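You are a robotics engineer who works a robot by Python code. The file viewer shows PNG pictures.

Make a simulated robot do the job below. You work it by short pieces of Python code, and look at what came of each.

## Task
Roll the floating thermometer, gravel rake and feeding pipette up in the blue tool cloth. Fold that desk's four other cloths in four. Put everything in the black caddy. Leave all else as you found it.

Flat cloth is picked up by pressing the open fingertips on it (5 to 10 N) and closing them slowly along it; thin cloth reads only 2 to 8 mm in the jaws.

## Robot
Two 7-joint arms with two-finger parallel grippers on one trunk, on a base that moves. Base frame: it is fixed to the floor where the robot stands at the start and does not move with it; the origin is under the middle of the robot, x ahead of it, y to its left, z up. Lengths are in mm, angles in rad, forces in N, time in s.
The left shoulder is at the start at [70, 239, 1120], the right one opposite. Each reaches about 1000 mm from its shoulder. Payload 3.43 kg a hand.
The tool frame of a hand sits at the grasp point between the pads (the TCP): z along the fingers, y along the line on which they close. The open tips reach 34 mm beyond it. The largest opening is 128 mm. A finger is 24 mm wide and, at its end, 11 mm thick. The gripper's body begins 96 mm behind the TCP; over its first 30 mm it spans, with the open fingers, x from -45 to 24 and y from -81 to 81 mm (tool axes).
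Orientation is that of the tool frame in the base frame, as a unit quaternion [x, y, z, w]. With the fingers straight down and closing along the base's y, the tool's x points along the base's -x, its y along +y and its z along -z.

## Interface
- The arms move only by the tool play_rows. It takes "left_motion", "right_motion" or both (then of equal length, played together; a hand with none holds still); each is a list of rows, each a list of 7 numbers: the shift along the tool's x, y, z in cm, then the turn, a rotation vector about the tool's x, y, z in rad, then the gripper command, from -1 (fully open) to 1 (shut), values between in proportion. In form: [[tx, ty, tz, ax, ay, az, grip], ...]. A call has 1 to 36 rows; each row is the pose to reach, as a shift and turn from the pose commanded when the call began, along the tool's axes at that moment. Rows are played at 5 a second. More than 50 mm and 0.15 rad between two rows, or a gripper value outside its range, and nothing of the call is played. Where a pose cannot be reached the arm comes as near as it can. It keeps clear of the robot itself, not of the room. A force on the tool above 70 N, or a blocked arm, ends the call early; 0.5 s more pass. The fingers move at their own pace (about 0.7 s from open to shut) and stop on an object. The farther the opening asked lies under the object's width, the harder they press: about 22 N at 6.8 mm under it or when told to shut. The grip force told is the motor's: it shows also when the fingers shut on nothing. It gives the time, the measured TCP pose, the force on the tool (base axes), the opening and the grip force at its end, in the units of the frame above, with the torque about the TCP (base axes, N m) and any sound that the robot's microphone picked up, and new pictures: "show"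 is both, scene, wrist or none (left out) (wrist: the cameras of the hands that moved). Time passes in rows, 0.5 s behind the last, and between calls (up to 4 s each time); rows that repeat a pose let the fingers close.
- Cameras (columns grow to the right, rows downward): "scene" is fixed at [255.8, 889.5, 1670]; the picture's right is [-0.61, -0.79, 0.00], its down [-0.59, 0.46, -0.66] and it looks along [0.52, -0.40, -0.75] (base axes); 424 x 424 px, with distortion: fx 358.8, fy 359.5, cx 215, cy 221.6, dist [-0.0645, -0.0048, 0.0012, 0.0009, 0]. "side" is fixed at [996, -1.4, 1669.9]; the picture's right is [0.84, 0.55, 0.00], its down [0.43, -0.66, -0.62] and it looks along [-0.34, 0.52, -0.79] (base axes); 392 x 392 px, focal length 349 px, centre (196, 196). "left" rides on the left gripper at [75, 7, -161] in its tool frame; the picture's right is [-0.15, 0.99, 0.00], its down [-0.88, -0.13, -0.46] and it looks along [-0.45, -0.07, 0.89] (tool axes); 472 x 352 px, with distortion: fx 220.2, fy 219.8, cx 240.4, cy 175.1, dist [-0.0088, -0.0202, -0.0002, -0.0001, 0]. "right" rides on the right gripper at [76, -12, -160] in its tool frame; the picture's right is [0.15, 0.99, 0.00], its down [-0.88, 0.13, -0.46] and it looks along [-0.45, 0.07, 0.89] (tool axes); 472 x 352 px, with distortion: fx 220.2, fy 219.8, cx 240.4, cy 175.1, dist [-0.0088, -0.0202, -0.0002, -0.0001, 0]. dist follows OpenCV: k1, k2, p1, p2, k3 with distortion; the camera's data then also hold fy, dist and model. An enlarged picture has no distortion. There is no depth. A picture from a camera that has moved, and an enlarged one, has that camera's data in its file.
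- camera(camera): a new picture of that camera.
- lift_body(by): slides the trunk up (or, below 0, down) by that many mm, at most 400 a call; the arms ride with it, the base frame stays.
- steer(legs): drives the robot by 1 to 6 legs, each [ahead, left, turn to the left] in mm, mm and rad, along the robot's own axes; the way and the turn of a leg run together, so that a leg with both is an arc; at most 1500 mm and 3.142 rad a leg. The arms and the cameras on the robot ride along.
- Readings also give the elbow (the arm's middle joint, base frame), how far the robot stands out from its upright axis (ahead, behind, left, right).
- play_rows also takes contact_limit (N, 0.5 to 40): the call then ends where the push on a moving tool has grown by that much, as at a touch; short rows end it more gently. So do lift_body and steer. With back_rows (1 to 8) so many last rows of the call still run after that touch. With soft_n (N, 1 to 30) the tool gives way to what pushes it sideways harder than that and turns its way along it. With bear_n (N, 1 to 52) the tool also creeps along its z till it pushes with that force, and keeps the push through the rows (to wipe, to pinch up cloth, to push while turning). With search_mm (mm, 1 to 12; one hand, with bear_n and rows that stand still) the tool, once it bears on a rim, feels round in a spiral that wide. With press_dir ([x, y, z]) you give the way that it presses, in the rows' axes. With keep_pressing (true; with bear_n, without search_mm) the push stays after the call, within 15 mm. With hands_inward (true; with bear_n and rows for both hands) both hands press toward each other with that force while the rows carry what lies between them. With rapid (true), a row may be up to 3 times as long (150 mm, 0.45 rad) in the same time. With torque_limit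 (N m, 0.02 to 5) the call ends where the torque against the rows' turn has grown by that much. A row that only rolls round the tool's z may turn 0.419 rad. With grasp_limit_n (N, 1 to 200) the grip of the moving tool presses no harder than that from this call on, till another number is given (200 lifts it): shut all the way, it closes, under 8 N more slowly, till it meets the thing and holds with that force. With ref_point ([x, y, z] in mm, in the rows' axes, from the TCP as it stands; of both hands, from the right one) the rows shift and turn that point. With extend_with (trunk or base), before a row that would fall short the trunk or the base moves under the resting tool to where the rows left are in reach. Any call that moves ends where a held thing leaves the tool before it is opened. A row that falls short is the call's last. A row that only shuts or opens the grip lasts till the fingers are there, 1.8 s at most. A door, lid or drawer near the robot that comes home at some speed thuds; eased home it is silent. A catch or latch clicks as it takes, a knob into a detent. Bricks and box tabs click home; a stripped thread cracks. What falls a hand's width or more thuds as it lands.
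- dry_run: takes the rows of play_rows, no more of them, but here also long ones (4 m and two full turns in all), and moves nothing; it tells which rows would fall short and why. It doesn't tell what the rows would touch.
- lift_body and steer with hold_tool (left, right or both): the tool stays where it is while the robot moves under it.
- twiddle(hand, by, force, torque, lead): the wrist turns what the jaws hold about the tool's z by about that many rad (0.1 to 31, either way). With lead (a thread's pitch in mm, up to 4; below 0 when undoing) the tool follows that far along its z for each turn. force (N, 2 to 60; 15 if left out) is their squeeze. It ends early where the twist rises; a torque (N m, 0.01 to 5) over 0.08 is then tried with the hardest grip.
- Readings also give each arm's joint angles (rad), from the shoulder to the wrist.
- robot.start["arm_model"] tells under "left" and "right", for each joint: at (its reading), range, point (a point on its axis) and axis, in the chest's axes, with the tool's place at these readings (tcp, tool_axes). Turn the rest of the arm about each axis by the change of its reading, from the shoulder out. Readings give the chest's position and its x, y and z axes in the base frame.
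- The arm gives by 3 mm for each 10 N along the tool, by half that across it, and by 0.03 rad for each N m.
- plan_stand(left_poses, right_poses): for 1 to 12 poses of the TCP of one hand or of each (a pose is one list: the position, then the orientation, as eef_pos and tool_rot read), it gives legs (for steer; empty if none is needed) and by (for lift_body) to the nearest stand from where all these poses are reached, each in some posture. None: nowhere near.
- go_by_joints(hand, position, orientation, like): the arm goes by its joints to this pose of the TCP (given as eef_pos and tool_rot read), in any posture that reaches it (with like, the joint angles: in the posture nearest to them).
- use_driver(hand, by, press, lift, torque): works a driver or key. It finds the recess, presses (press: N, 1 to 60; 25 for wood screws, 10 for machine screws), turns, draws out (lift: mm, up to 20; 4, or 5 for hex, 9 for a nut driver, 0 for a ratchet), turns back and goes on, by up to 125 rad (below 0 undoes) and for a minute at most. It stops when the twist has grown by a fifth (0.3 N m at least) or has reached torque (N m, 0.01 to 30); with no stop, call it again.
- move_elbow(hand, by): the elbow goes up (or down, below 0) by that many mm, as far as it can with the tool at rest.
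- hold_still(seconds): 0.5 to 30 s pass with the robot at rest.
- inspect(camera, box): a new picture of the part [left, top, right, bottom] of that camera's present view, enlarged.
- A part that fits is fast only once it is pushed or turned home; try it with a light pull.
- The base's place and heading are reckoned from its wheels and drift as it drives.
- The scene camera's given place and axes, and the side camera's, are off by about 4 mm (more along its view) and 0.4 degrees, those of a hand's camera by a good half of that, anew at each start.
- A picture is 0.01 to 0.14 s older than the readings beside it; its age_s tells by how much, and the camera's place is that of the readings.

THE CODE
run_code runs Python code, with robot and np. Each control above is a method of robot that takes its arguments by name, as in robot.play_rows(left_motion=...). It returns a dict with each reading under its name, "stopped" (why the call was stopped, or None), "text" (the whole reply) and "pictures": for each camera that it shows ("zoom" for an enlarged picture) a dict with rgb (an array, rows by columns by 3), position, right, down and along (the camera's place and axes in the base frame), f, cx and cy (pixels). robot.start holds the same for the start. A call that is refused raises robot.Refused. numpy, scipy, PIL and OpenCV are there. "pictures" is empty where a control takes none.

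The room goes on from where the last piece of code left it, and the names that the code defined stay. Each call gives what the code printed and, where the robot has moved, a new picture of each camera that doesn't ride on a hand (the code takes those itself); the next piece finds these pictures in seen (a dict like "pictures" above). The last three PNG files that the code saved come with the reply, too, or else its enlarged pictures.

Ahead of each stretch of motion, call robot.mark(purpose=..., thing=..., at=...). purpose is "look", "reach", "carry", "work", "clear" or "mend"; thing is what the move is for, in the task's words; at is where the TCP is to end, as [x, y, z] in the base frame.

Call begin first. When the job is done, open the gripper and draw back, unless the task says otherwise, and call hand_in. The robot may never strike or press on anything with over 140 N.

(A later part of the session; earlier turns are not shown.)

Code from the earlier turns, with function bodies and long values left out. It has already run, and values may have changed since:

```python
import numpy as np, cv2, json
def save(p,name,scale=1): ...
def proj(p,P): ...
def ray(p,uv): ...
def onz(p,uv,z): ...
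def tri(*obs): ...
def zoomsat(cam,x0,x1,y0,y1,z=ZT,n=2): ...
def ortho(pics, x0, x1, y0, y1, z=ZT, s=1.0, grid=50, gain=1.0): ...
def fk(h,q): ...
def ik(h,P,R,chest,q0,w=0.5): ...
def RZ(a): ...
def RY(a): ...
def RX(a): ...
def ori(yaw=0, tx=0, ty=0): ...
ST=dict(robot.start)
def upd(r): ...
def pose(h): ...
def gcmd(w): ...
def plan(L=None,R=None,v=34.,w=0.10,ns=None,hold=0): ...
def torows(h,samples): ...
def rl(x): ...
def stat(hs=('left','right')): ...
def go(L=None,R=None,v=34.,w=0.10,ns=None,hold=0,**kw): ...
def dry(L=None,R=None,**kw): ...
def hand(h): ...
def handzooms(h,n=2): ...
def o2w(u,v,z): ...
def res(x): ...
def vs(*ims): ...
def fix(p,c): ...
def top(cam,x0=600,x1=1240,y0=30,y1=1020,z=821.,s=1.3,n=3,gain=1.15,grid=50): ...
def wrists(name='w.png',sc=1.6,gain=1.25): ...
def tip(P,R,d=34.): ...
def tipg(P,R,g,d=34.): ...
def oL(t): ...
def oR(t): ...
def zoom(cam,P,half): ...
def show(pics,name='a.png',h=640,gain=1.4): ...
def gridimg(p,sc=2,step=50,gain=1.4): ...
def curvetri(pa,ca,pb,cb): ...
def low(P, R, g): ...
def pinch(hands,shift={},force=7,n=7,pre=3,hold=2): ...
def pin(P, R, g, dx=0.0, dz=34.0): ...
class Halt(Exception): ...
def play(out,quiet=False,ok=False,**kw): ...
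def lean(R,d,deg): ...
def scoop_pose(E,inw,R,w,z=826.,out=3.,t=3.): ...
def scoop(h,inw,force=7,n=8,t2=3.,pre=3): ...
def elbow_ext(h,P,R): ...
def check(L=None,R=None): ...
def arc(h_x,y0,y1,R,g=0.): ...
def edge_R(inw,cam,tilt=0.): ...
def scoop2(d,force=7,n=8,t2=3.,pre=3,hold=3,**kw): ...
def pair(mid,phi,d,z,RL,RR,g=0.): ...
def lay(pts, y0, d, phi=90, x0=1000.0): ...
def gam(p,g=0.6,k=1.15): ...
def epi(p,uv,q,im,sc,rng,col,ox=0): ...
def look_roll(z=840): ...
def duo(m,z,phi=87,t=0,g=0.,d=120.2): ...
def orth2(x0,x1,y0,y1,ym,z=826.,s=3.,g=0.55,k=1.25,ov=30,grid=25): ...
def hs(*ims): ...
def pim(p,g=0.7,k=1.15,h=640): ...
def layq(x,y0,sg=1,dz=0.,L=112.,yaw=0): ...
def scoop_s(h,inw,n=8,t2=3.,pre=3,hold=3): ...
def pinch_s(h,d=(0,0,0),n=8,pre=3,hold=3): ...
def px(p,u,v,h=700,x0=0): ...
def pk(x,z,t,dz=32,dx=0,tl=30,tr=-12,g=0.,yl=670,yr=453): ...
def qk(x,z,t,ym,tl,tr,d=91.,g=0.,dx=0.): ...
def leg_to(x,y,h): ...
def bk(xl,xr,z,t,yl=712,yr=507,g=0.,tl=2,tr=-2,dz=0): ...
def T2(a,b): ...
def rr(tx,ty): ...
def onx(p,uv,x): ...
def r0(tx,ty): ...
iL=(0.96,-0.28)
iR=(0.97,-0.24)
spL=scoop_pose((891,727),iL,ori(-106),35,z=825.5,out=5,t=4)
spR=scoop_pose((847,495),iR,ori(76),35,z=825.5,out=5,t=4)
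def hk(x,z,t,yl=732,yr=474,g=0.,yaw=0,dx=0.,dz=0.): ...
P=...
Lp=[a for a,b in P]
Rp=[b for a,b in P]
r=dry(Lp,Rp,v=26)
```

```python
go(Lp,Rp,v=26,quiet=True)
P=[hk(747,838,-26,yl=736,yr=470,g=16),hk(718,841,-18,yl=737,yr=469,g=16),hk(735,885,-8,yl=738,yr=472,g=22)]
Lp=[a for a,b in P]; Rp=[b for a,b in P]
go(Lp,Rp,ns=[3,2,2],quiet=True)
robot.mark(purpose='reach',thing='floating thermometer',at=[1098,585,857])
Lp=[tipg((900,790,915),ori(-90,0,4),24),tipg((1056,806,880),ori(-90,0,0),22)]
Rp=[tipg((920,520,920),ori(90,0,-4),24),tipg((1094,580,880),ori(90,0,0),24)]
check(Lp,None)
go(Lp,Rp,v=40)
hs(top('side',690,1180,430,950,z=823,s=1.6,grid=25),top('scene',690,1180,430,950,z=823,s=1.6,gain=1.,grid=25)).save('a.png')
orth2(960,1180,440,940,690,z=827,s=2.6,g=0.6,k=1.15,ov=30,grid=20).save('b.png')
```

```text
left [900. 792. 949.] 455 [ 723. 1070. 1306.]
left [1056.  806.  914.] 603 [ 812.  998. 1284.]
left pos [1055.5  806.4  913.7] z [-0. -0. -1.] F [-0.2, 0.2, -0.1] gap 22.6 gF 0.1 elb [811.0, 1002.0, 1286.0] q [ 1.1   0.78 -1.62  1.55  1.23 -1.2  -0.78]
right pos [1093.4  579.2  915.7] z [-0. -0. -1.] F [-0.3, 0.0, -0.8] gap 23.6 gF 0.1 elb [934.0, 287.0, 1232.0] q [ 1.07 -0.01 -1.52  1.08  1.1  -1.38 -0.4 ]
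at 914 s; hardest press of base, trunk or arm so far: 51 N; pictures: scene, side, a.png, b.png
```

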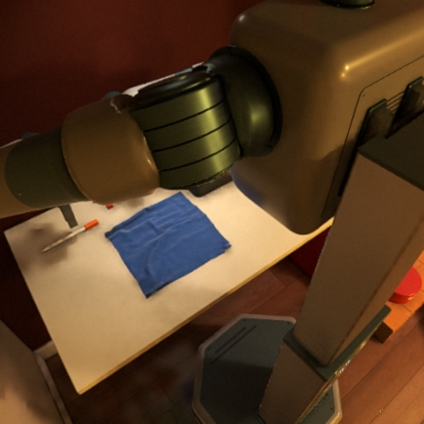

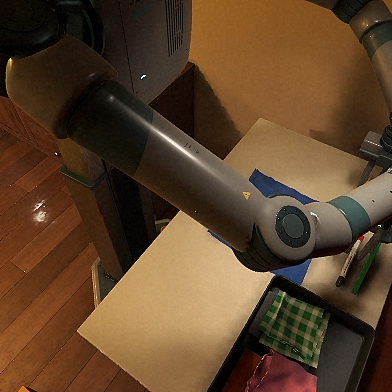

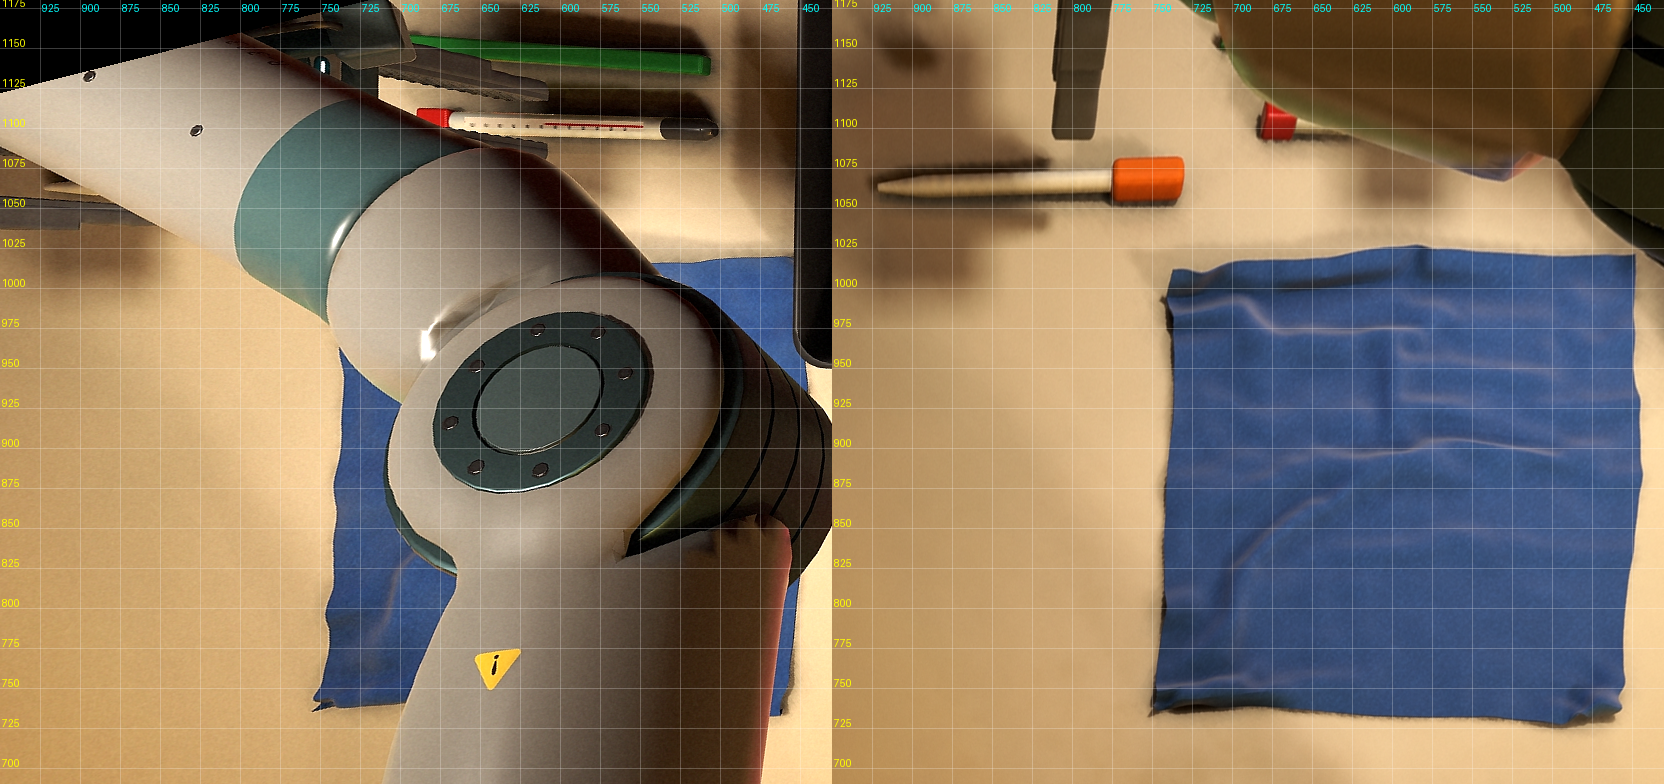

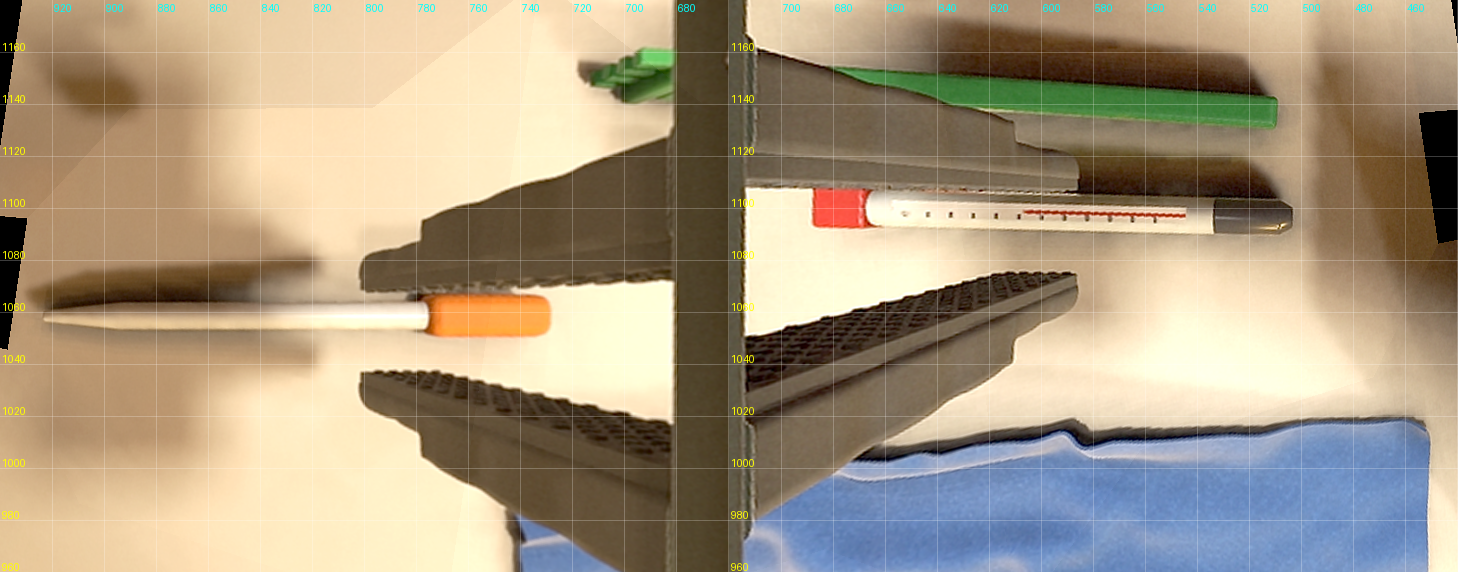

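```python
Lp=[tipg((1058.5,810,842),ori(-90),20),tipg((1058.5,810,822.3),ori(-90),20),tipg((1058.5,810,822.3),ori(-90),0)]
Rp=[tipg((1098,585,842),ori(89),24),tipg((1098,585,822.5),ori(89),24),tipg((1098,585,822.5),ori(89),0)]
go(Lp,Rp,ns=[2,3,4],hold=2)
if 7<ST['left_finger_gap']<11 and 11<ST['right_finger_gap']<15:
    robot.mark(purpose='carry',thing='floating thermometer',at=[962,571,859])
    Lp=[tipg((1056,806,850),ori(-90),0),tipg((1010,780,880),ori(-90),0),tipg((960,750,885),ori(-90),0),tipg((940,735,885),ori(-90),0)]
    Rp=[tipg((1094,584,850),ori(89),0),tipg((1030,578,864),ori(90),0),tipg((966,571,848),ori(90),0),tipg((962,571,825.5),ori(90),0)]
    go(Lp,Rp,ns=[2,3,3,3],hold=1)
    zr=[dict(gam(p,0.6,1.15),rgb=gam(p,0.6,1.15)['rgb'].astype(np.uint8)) for p in handzooms('right')]
    hs(ortho(zr,880,1040,440,700,826,3,grid=20),top('scene',880,1040,440,760,z=826,s=3,gain=1.,grid=20)).save('b.png')
```

```text
left pos [1058.   809.8  856.7] z [-0.  0. -1.] F [0.5, 0.9, -0.6] gap 8.7 gF 22.0 elb [813.0, 982.0, 1257.0] q [ 1.02  0.72 -1.62  1.41  1.2  -1.11 -0.84]
right pos [1098.3  584.9  856.1] z [ 0.    0.01 -1.  ] F [-0.3, -0.1, 0.3] gap 12.7 gF 20.0 elb [915.0, 318.0, 1211.0] q [ 1.01 -0.09 -1.55  0.86  1.09 -1.25 -0.48]
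left pos [940.2 735.3 918.6] z [-0.  0. -1.] F [0.7, 0.4, -0.5] gap 8.7 gF 22.0 elb [787.0, 1014.0, 1271.0] q [ 1.03  0.82 -1.66  1.95  1.03 -1.28 -0.4 ]
right pos [961.1 570.7 859.8] z [ 0. -0. -1.] F [-0.4, -0.2, -0.5] gap 12.7 gF 20.3 elb [904.0, 245.0, 1179.0] q [ 0.93  0.08 -1.64  1.44  0.94 -1.39 -0.08]
at 921 s; hardest press of base, trunk or arm so far: 51 N; pictures: scene, side, b.png
```

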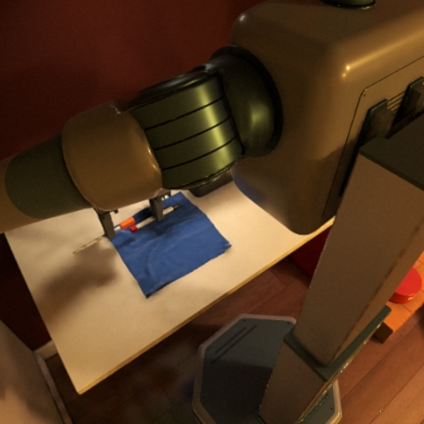

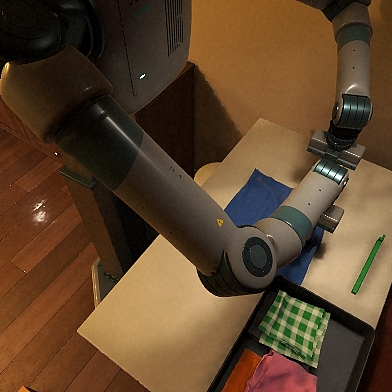

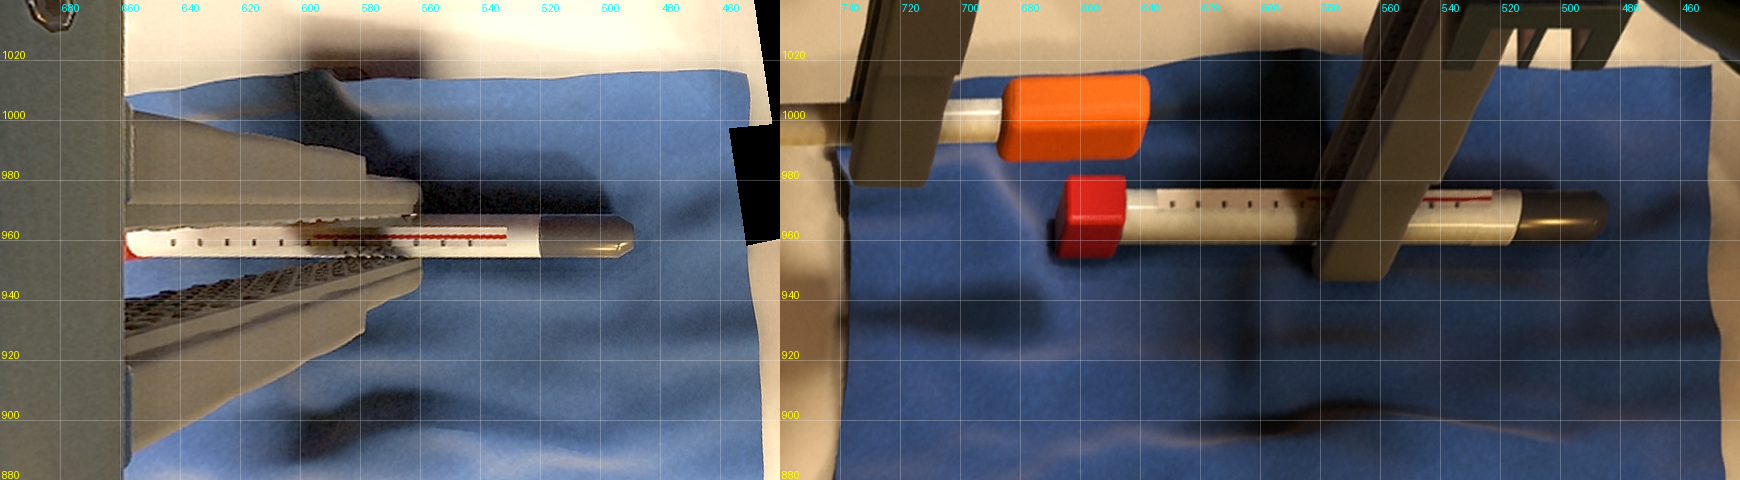

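```python
go(None,[tipg((961,571,824.5),ori(90),0),tipg((961,571,824.5),ori(90),22)],ns=[1,3],quiet=True)
robot.mark(purpose='carry',thing='feeding pipette',at=[912,577,859])
Rp=[tipg((962,566,868),ori(90,0,-2),24),tipg((990,470,905),ori(90,0,-8),30),tipg((1003,445,915),ori(90,0,-10),34),tipg((1003,445,915),ori(90,0,-10),34),tipg((1003,445,915),ori(90,0,-10),34)]
Lp=[tipg((936,725,885),ori(-90),0),tipg((920,635,872),ori(-90),0),tipg((912,579,848),ori(-90),0),tipg((912,577,824.8),ori(-90),0),tipg((912,577,824.5),ori(-90),17)]
go(Lp,Rp,ns=[2,3,3,3,3],quiet=True)
robot.mark(purpose='reach',thing='gravel rake',at=[1143,612,858])
Lp=[tipg((914,578,866),ori(-90),19),tipg((1030,598,890),ori(-92),24),tipg((1138,610,868),ori(-93.5,-2,0),24)]
go(Lp,None,ns=[2,0,0])
zl=[dict(gam(p,0.6,1.15),rgb=gam(p,0.6,1.15)['rgb'].astype(np.uint8)) for p in handzooms('left')]
hs(ortho(zl,1100,1200,490,730,832,3,grid=10),top('scene',860,1040,440,760,z=829,s=3,gain=1.,grid=20)).save('b.png')
```

```text
left pos [1137.1  609.5  903.4] z [ 0.03  0.   -1.  ] F [-0.3, 0.3, 0.0] gap 23.9 gF 0.2 elb [899.0, 838.0, 1249.0] q [ 1.1   0.34 -1.57  1.23  1.16 -1.26 -0.73]
at 937 s; hardest press of base, trunk or arm so far: 51 N; pictures: scene, side, b.png
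```

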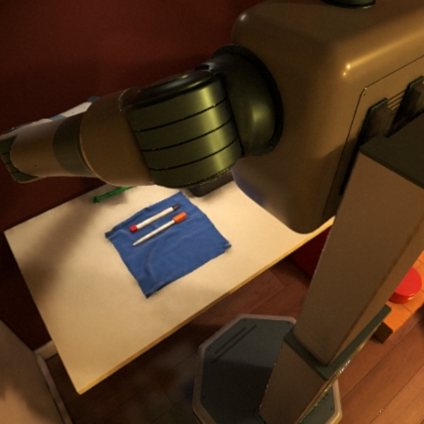

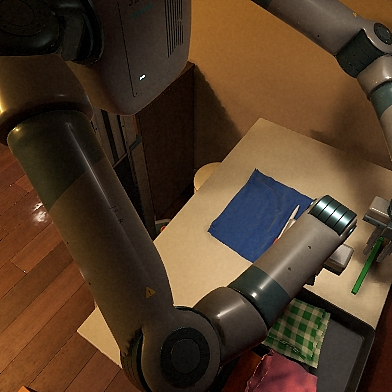

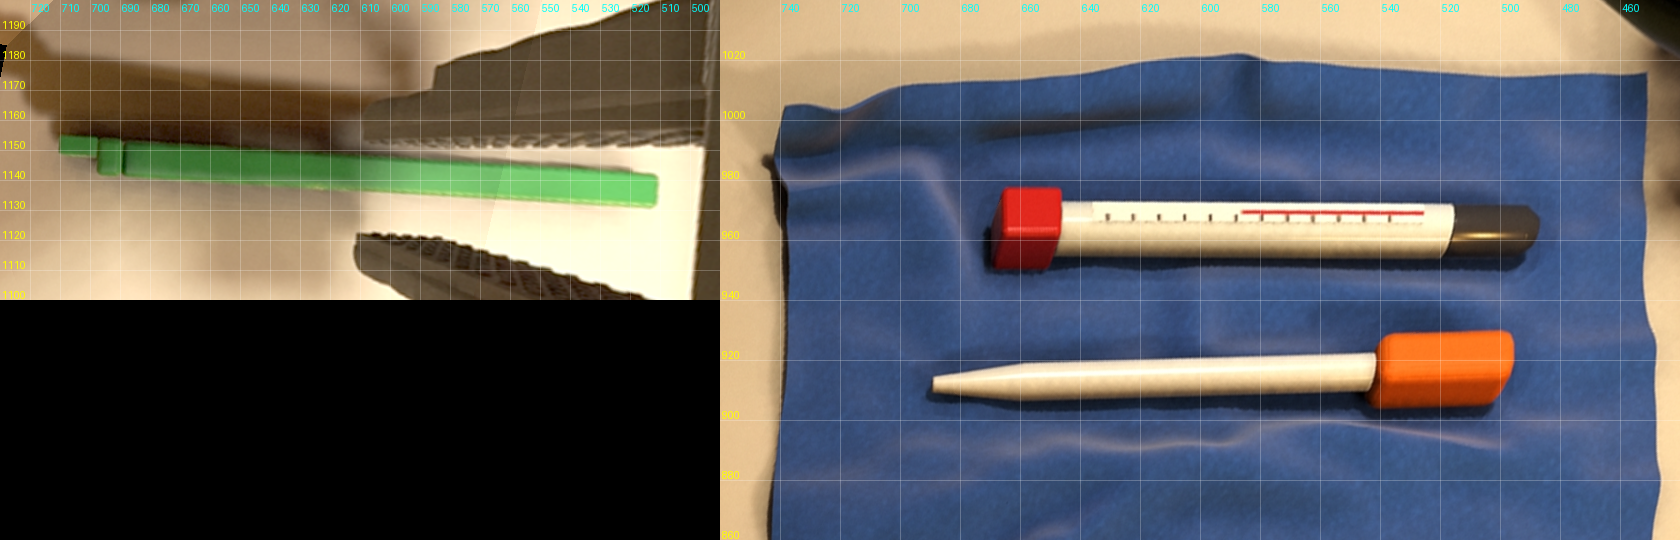

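```python
RK=ori(-93.6)
go([tipg((1143,612,844),RK,22),tipg((1143,612,824.5),RK,22),tipg((1143,612,824.5),RK,0)],None,ns=[2,3,4],hold=2)
def rk(tx): return RY(tx)@ori(-90,0,2)
if 9<ST['left_finger_gap']<13:
    Lp=[tipg((1136,611,856),RK,0),tipg((1030,603,880),rk(20),0),tipg((936,597,862),rk(42),0),tipg((927,596,842),rk(45),0)]
    check(Lp); r=dry(Lp,None,v=30)
    if 'every row' in r['text']:
        robot.mark(purpose='carry',thing='gravel rake',at=[951,597,860])
        go(Lp,None,v=30,hold=1)
        show([gam(zoom('scene',(930,620,832),30),0.6,1.1),gam(zoom('left',(930,620,832),100),0.55,1.15)],'c.png',h=700,gain=1.)
```

```text
left pos [1143.2  612.2  857.7] z [ 0. -0. -1.] F [0.1, 0.0, 0.5] gap 10.8 gF 22.3 elb [897.0, 810.0, 1230.0] q [ 1.06  0.27 -1.58  1.04  1.2  -1.19 -0.85]
left [1136.  611.  890.] 681 [ 903.  825. 1247.]
left [1042.  604.  912.] 665 [ 900.  839. 1249.]
left [959. 598. 887.] 697 [ 888.  807. 1210.]
left [951. 597. 866.] 714 [ 883.  787. 1196.]
dry 11 every row is in reach
left pos [950.2 596.6 866.3] z [-0.7  -0.04 -0.71] F [0.3, -0.4, -1.3] gap 10.8 gF 22.0 elb [875.0, 794.0, 1189.0] q [ 0.95  0.23 -1.54  0.97  1.66 -1.71 -0.86]
at 943 s; hardest press of base, trunk or arm so far: 51 N; pictures: scene, side, c.png
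```

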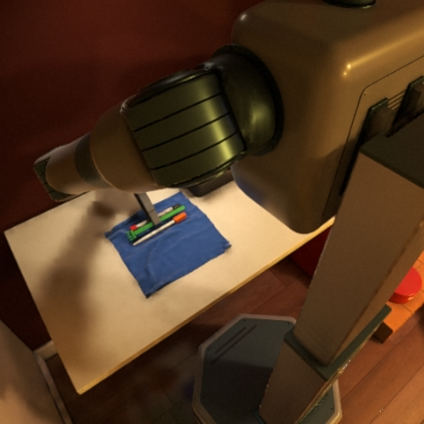

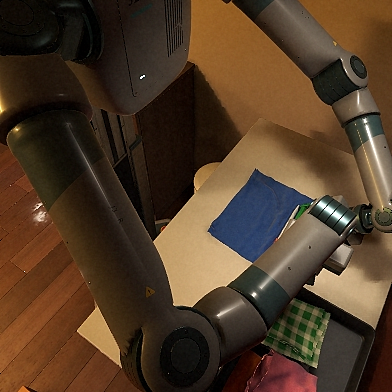

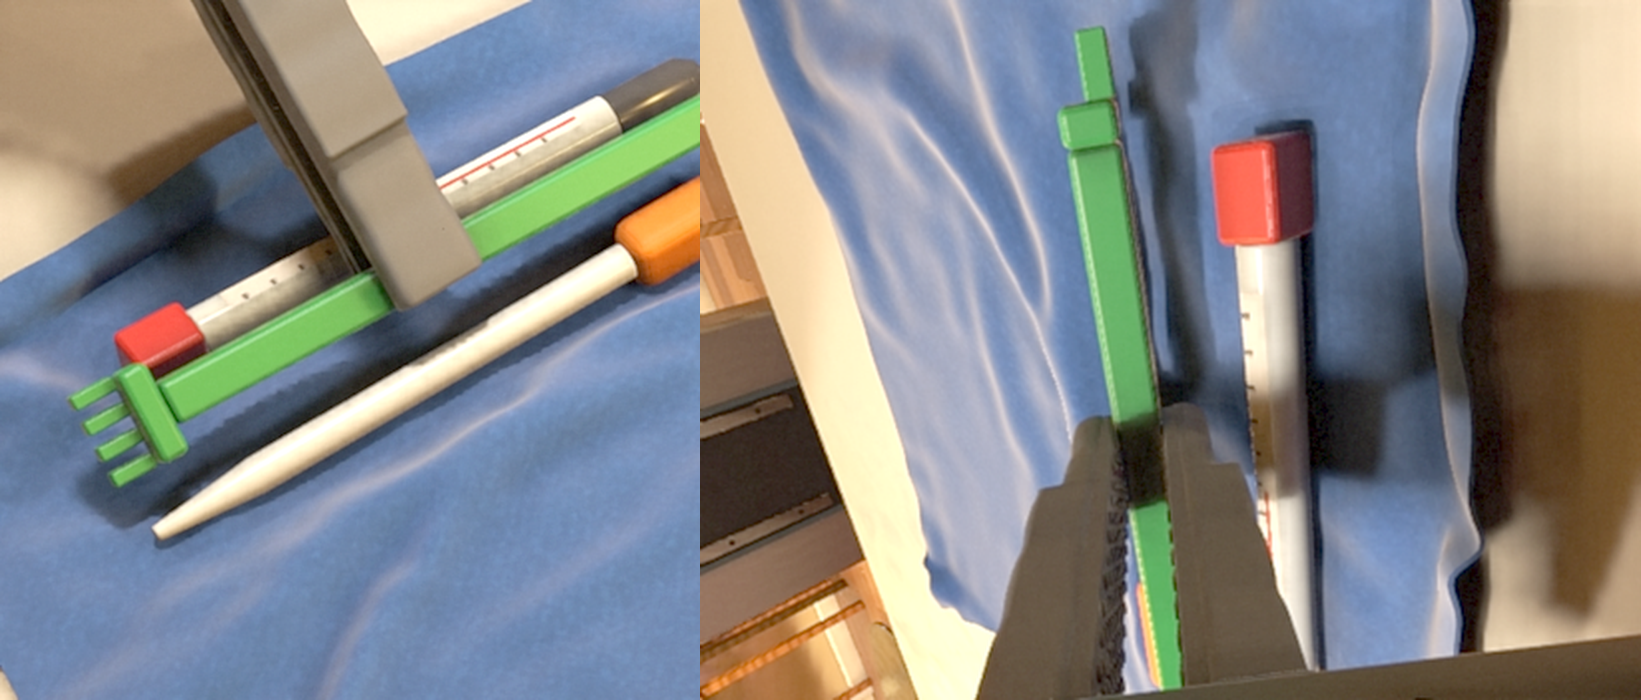

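```python
Lp=[tipg((927,596,835.5),rk(45),0),tipg((923,596,839.5),rk(45),22),tipg((941,596,858),rk(45),22),tipg((975,650,890),rk(22),30)]
go(Lp,None,ns=[2,3,3,0],hold=1)
hs(top('side',860,1040,440,760,z=829,s=2.6,grid=20),top('scene',860,1040,440,760,z=829,s=2.6,gain=1.,grid=20)).save('b.png')
show([gam(zoom('scene',(930,600,832),34),0.6,1.1),gam(zoom('left',(930,620,832),100),0.55,1.15)],'c.png',h=700,gain=1.)
```

```text
left pos [988.7 651.4 921.4] z [-0.38 -0.04 -0.93] F [0.2, -0.2, -1.3] gap 30.1 gF 0.1 elb [865.0, 906.0, 1245.0] q [ 1.06  0.51 -1.55  1.47  1.47 -1.5  -0.67]
at 947 s; hardest press of base, trunk or arm so far: 51 N; pictures: scene, side, b.png, c.png
```

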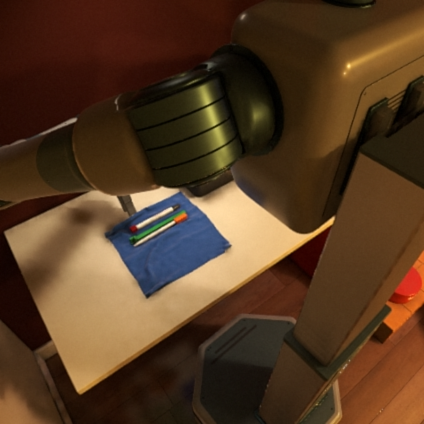

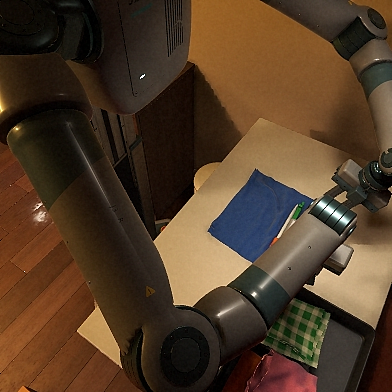

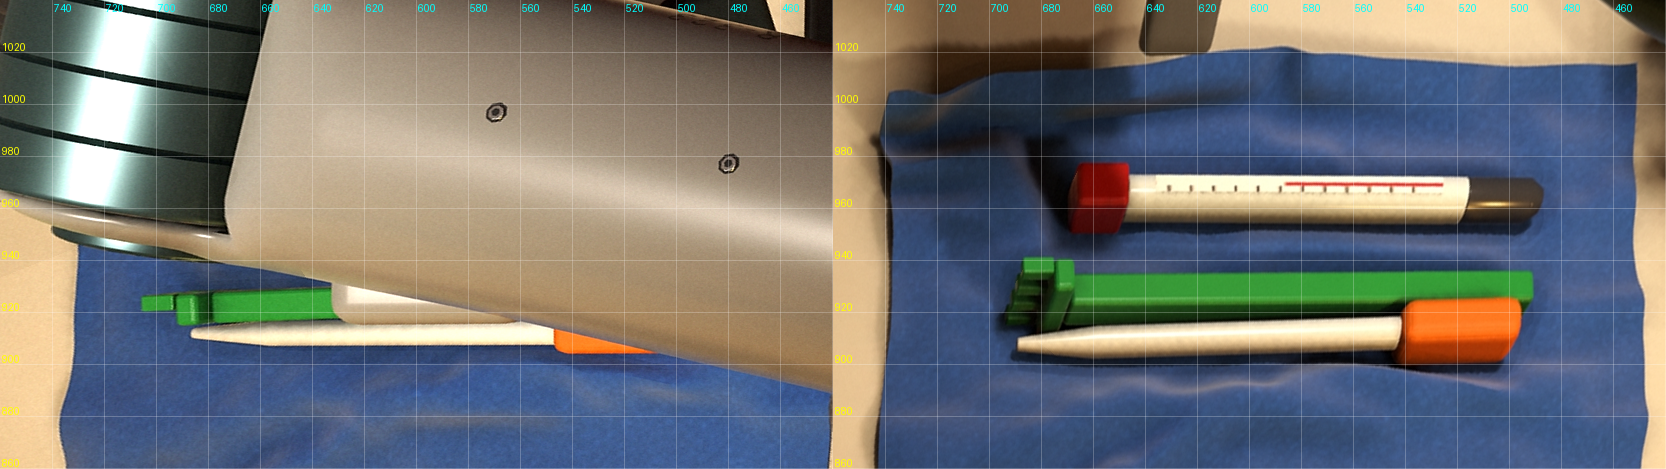

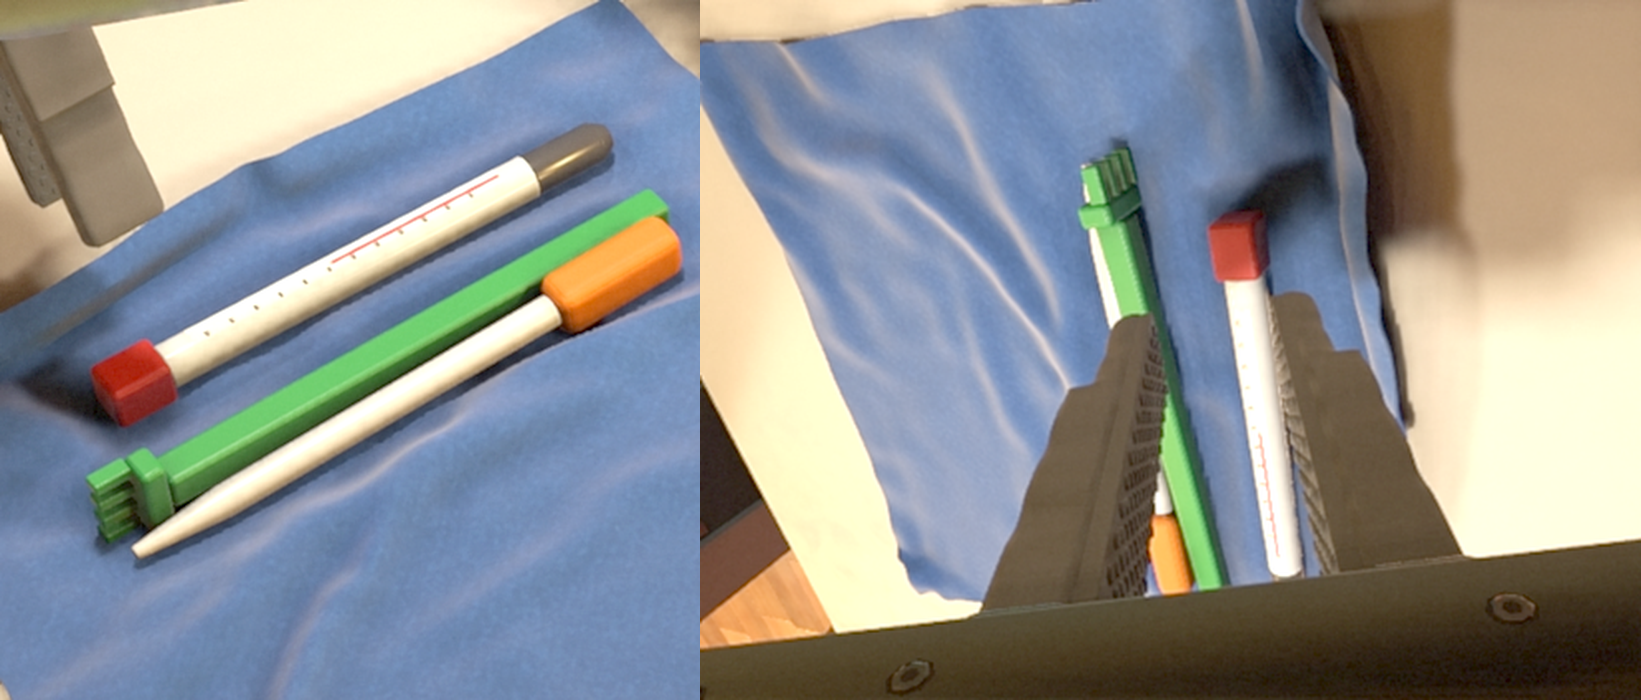

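```python
robot.mark(purpose='mend',thing='gravel rake, tip its head flat',at=[926,684,875])
Lp=[tipg((915,676,878),ori(-90),4),tipg((901,684,858),ori(-90),0),tipg((902,684,841),ori(-90),0),tipg((928,684,841),ori(-90),0),tipg((950,700,872),ori(-90),20),tipg((996,720,874),ori(-90,3,2),34)]
Rp=[tipg((1003,445,915),ori(90,0,-10),34)]*4+[tipg((1003,455,895),ori(90,2,-6),34),tipg((1003,465,872),ori(90,3,-2),34)]
go(Lp,Rp,ns=[3,1,2,4,2,2],hold=1)
orth2(880,1050,430,760,595,z=827,s=3.4,g=0.55,k=1.15,ov=20,grid=20).save('b.png')
show([gam(zoom('scene',(940,610,832),36),0.6,1.1),gam(zoom('left',(990,715,828),60),0.55,1.15)],'c.png',h=700,gain=1.)
```

```text
left pos [997.4 722.2 908.5] z [-0.05 -0.03 -1.  ] F [0.1, 0.2, -0.4] gap 34.4 gF 0.1 elb [814.0, 984.0, 1261.0] q [ 1.04  0.73 -1.6   1.72  1.16 -1.27 -0.56]
right pos [1005.4  463.7  906.1] z [-0.05  0.04 -1.  ] F [-0.9, 0.3, -0.1] gap 34.1 gF 0.1 elb [917.0, 138.0, 1214.0] q [ 1.01  0.34 -1.57  1.6   1.08 -1.39 -0.22]
at 951 s; hardest press of base, trunk or arm so far: 51 N; pictures: scene, side, b.png, c.png
```

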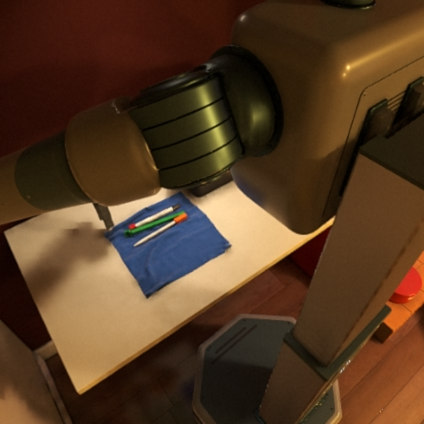

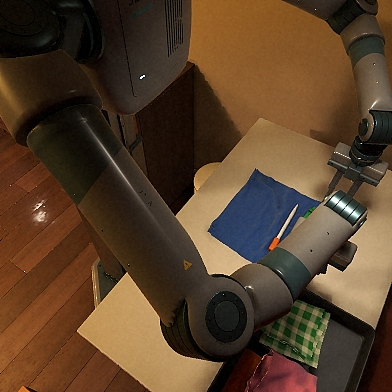

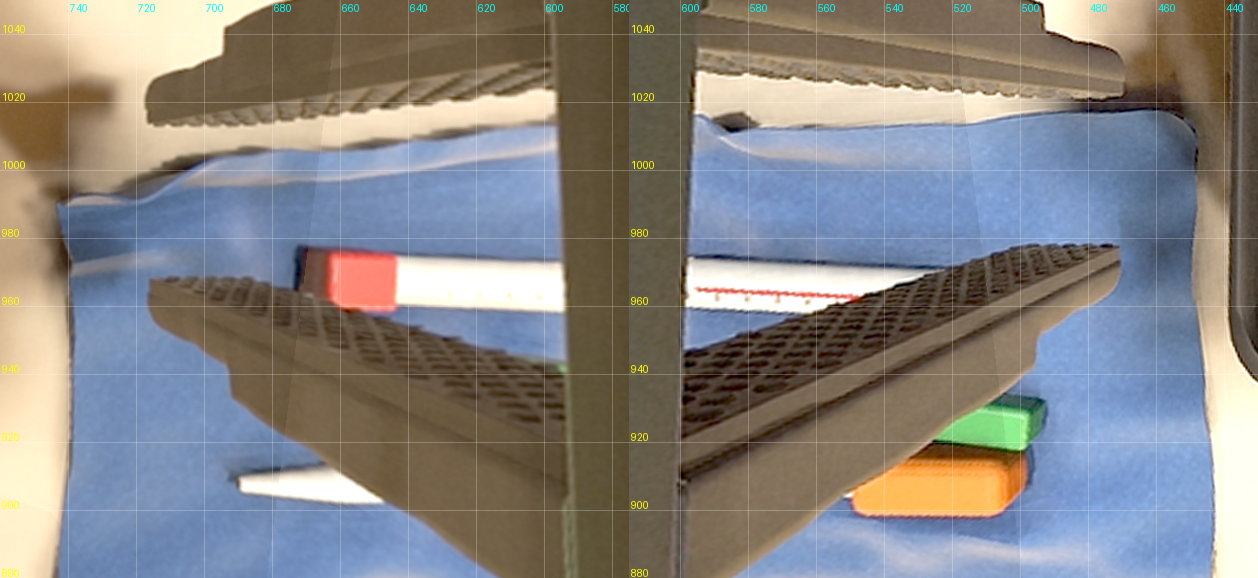

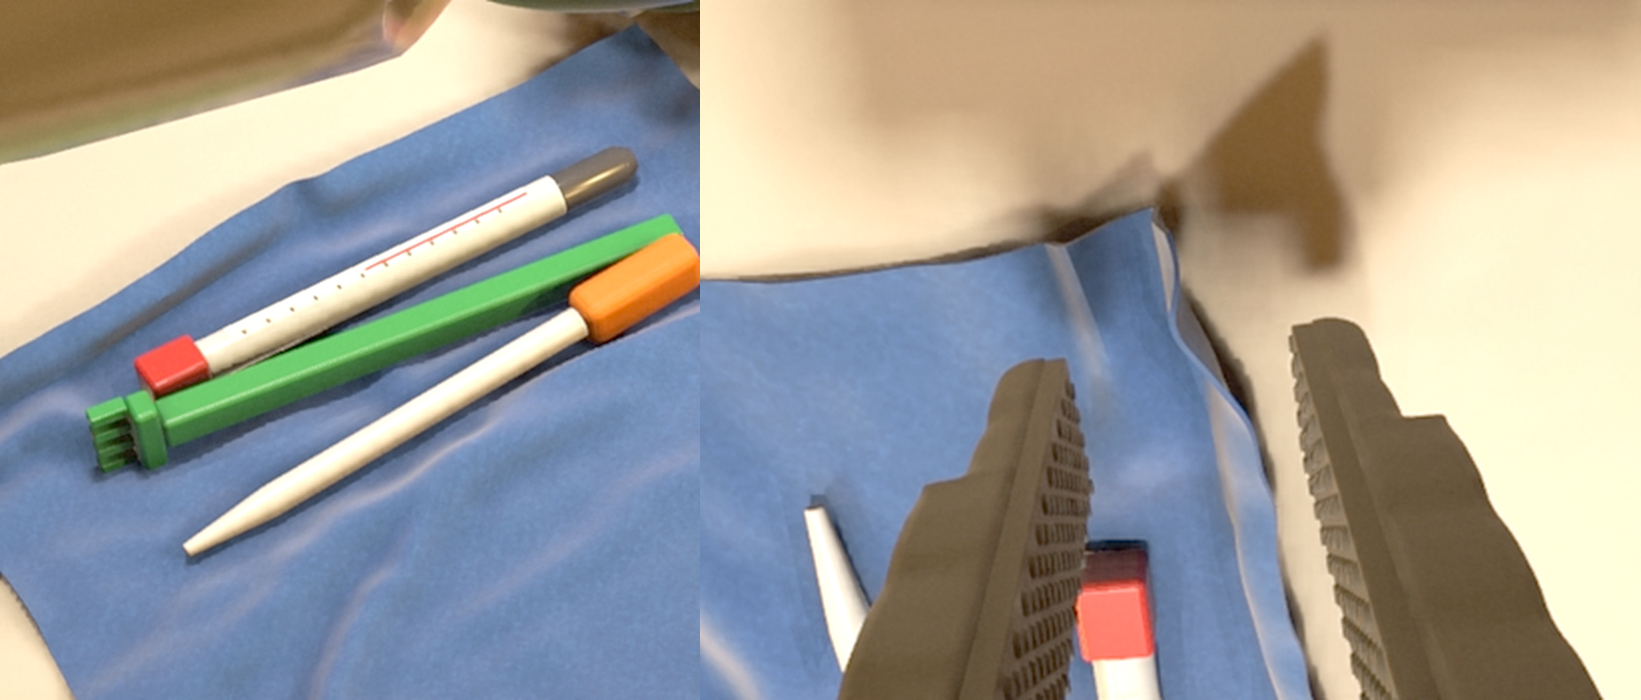

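```python
import inspect as _ins
stat()
```

```text
left pos [997.4 722.2 908.5] z [-0.05 -0.03 -1.  ] F [0.1, 0.2, -0.4] gap 34.4 gF 0.1 elb [814.0, 984.0, 1261.0] q [ 1.04  0.73 -1.6   1.72  1.16 -1.27 -0.56]
right pos [1005.4  463.7  906.1] z [-0.05  0.04 -1.  ] F [-0.9, 0.3, -0.1] gap 34.1 gF 0.1 elb [917.0, 138.0, 1214.0] q [ 1.01  0.34 -1.57  1.6   1.08 -1.39 -0.22]
at 951 s; hardest press of base, trunk or arm so far: 51 N; pictures: none, as the robot has not moved
```

```python
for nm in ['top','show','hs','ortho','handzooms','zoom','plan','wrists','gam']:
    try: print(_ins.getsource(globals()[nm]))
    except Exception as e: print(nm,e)
im=orth2(860,1060,430,770,600,z=826.,s=3.)
show(im,'a.png') if 'name' in _ins.signature(show).parameters or len(_ins.signature(show).parameters)>1 else show(im)
```

```text
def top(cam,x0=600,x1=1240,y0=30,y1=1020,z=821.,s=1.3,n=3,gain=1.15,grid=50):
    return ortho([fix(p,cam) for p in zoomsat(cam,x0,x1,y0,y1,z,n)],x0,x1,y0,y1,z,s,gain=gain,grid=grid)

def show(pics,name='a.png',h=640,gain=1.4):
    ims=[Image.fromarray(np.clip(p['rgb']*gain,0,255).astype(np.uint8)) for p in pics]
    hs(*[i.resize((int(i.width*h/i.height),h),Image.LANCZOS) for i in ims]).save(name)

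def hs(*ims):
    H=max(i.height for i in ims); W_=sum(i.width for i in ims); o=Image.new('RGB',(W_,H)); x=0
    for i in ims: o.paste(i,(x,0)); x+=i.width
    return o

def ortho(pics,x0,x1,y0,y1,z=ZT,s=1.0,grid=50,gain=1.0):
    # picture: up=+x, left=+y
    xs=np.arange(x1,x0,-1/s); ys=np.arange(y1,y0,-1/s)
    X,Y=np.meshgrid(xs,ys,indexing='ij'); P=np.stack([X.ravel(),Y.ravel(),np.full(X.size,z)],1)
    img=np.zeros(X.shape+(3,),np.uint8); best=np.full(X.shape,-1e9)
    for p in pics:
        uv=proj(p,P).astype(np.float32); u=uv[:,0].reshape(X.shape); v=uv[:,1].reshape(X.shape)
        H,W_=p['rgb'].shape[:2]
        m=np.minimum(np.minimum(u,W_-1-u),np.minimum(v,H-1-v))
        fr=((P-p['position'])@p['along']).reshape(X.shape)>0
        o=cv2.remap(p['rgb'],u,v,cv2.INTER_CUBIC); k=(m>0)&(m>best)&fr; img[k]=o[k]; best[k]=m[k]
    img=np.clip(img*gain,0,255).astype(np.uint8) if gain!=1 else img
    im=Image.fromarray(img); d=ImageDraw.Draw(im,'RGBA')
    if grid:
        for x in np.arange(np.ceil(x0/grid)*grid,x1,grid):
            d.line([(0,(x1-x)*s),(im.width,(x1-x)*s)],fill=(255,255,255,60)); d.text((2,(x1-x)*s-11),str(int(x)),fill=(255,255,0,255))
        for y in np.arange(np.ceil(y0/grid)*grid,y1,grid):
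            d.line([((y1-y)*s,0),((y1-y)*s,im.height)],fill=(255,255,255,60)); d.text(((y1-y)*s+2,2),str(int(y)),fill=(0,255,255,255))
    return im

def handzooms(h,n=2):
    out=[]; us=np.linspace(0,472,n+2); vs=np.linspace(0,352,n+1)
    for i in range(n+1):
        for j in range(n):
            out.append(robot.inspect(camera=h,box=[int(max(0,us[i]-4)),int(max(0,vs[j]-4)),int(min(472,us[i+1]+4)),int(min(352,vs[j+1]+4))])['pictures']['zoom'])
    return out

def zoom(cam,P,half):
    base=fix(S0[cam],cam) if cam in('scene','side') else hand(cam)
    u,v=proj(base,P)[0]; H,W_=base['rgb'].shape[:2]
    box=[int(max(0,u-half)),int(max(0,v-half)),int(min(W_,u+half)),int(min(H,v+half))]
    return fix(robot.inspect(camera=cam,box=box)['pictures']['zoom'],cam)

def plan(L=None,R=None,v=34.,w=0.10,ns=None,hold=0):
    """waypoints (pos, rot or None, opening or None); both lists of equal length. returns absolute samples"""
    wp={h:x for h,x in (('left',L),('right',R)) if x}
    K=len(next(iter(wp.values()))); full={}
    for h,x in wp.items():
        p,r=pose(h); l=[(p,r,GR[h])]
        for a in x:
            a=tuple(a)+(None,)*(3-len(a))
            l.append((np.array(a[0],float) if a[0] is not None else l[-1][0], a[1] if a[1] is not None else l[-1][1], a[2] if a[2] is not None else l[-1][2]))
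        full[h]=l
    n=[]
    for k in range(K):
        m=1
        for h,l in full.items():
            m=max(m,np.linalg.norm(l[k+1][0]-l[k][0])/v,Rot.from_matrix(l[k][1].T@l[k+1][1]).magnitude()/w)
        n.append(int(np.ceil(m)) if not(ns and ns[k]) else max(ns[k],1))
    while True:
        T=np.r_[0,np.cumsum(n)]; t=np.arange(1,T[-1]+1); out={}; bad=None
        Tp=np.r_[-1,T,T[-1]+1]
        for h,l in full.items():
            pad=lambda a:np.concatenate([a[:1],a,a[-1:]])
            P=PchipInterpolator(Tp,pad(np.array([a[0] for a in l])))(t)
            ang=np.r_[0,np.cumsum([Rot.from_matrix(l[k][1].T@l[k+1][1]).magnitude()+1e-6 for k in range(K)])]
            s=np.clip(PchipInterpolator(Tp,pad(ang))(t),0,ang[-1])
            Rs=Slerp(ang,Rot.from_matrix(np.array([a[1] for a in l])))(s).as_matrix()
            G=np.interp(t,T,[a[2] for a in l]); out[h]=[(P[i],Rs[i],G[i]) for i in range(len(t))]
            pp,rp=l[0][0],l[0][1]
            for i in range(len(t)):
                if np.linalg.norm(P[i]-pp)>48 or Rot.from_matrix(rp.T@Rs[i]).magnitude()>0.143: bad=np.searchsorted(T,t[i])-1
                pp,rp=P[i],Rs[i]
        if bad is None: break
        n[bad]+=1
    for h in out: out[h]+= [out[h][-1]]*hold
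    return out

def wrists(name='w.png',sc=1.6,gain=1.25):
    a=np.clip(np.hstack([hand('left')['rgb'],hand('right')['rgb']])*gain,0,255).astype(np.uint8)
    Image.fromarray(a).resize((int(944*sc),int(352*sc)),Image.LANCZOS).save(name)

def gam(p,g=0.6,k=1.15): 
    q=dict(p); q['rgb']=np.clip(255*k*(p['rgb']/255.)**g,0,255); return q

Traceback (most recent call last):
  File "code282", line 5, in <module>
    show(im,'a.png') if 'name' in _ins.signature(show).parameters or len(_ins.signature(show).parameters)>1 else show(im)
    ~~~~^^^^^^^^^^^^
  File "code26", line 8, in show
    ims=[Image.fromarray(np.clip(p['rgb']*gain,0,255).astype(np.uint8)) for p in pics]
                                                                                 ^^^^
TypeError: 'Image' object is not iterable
at 951 s; hardest press of base, trunk or arm so far: 51 N; pictures: 2400_zoom.png, 2401_zoom.png, 2402_zoom.png
```

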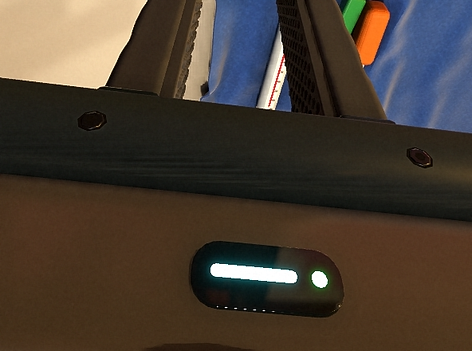

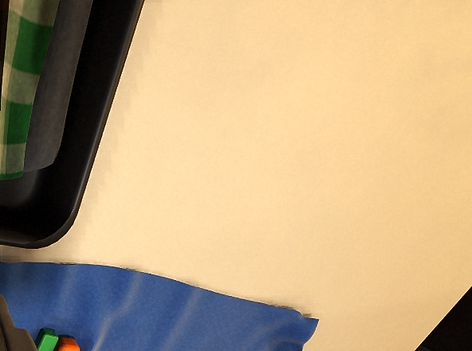

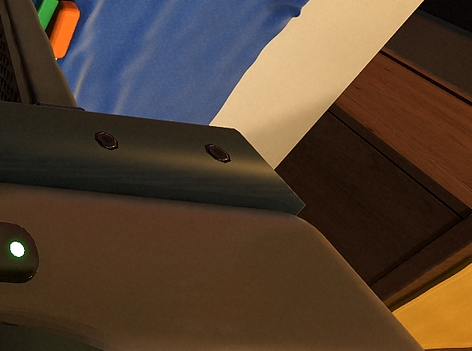

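```python
im.save('a.png')
hs(top('side',700,1240,40,800,z=826.,s=1.3),top('scene',700,1240,40,800,z=826.,s=1.3)).save('b.png')
wrists('w.png')
```

```text
at 951 s; hardest press of base, trunk or arm so far: 51 N; pictures: a.png, b.png, w.png
```

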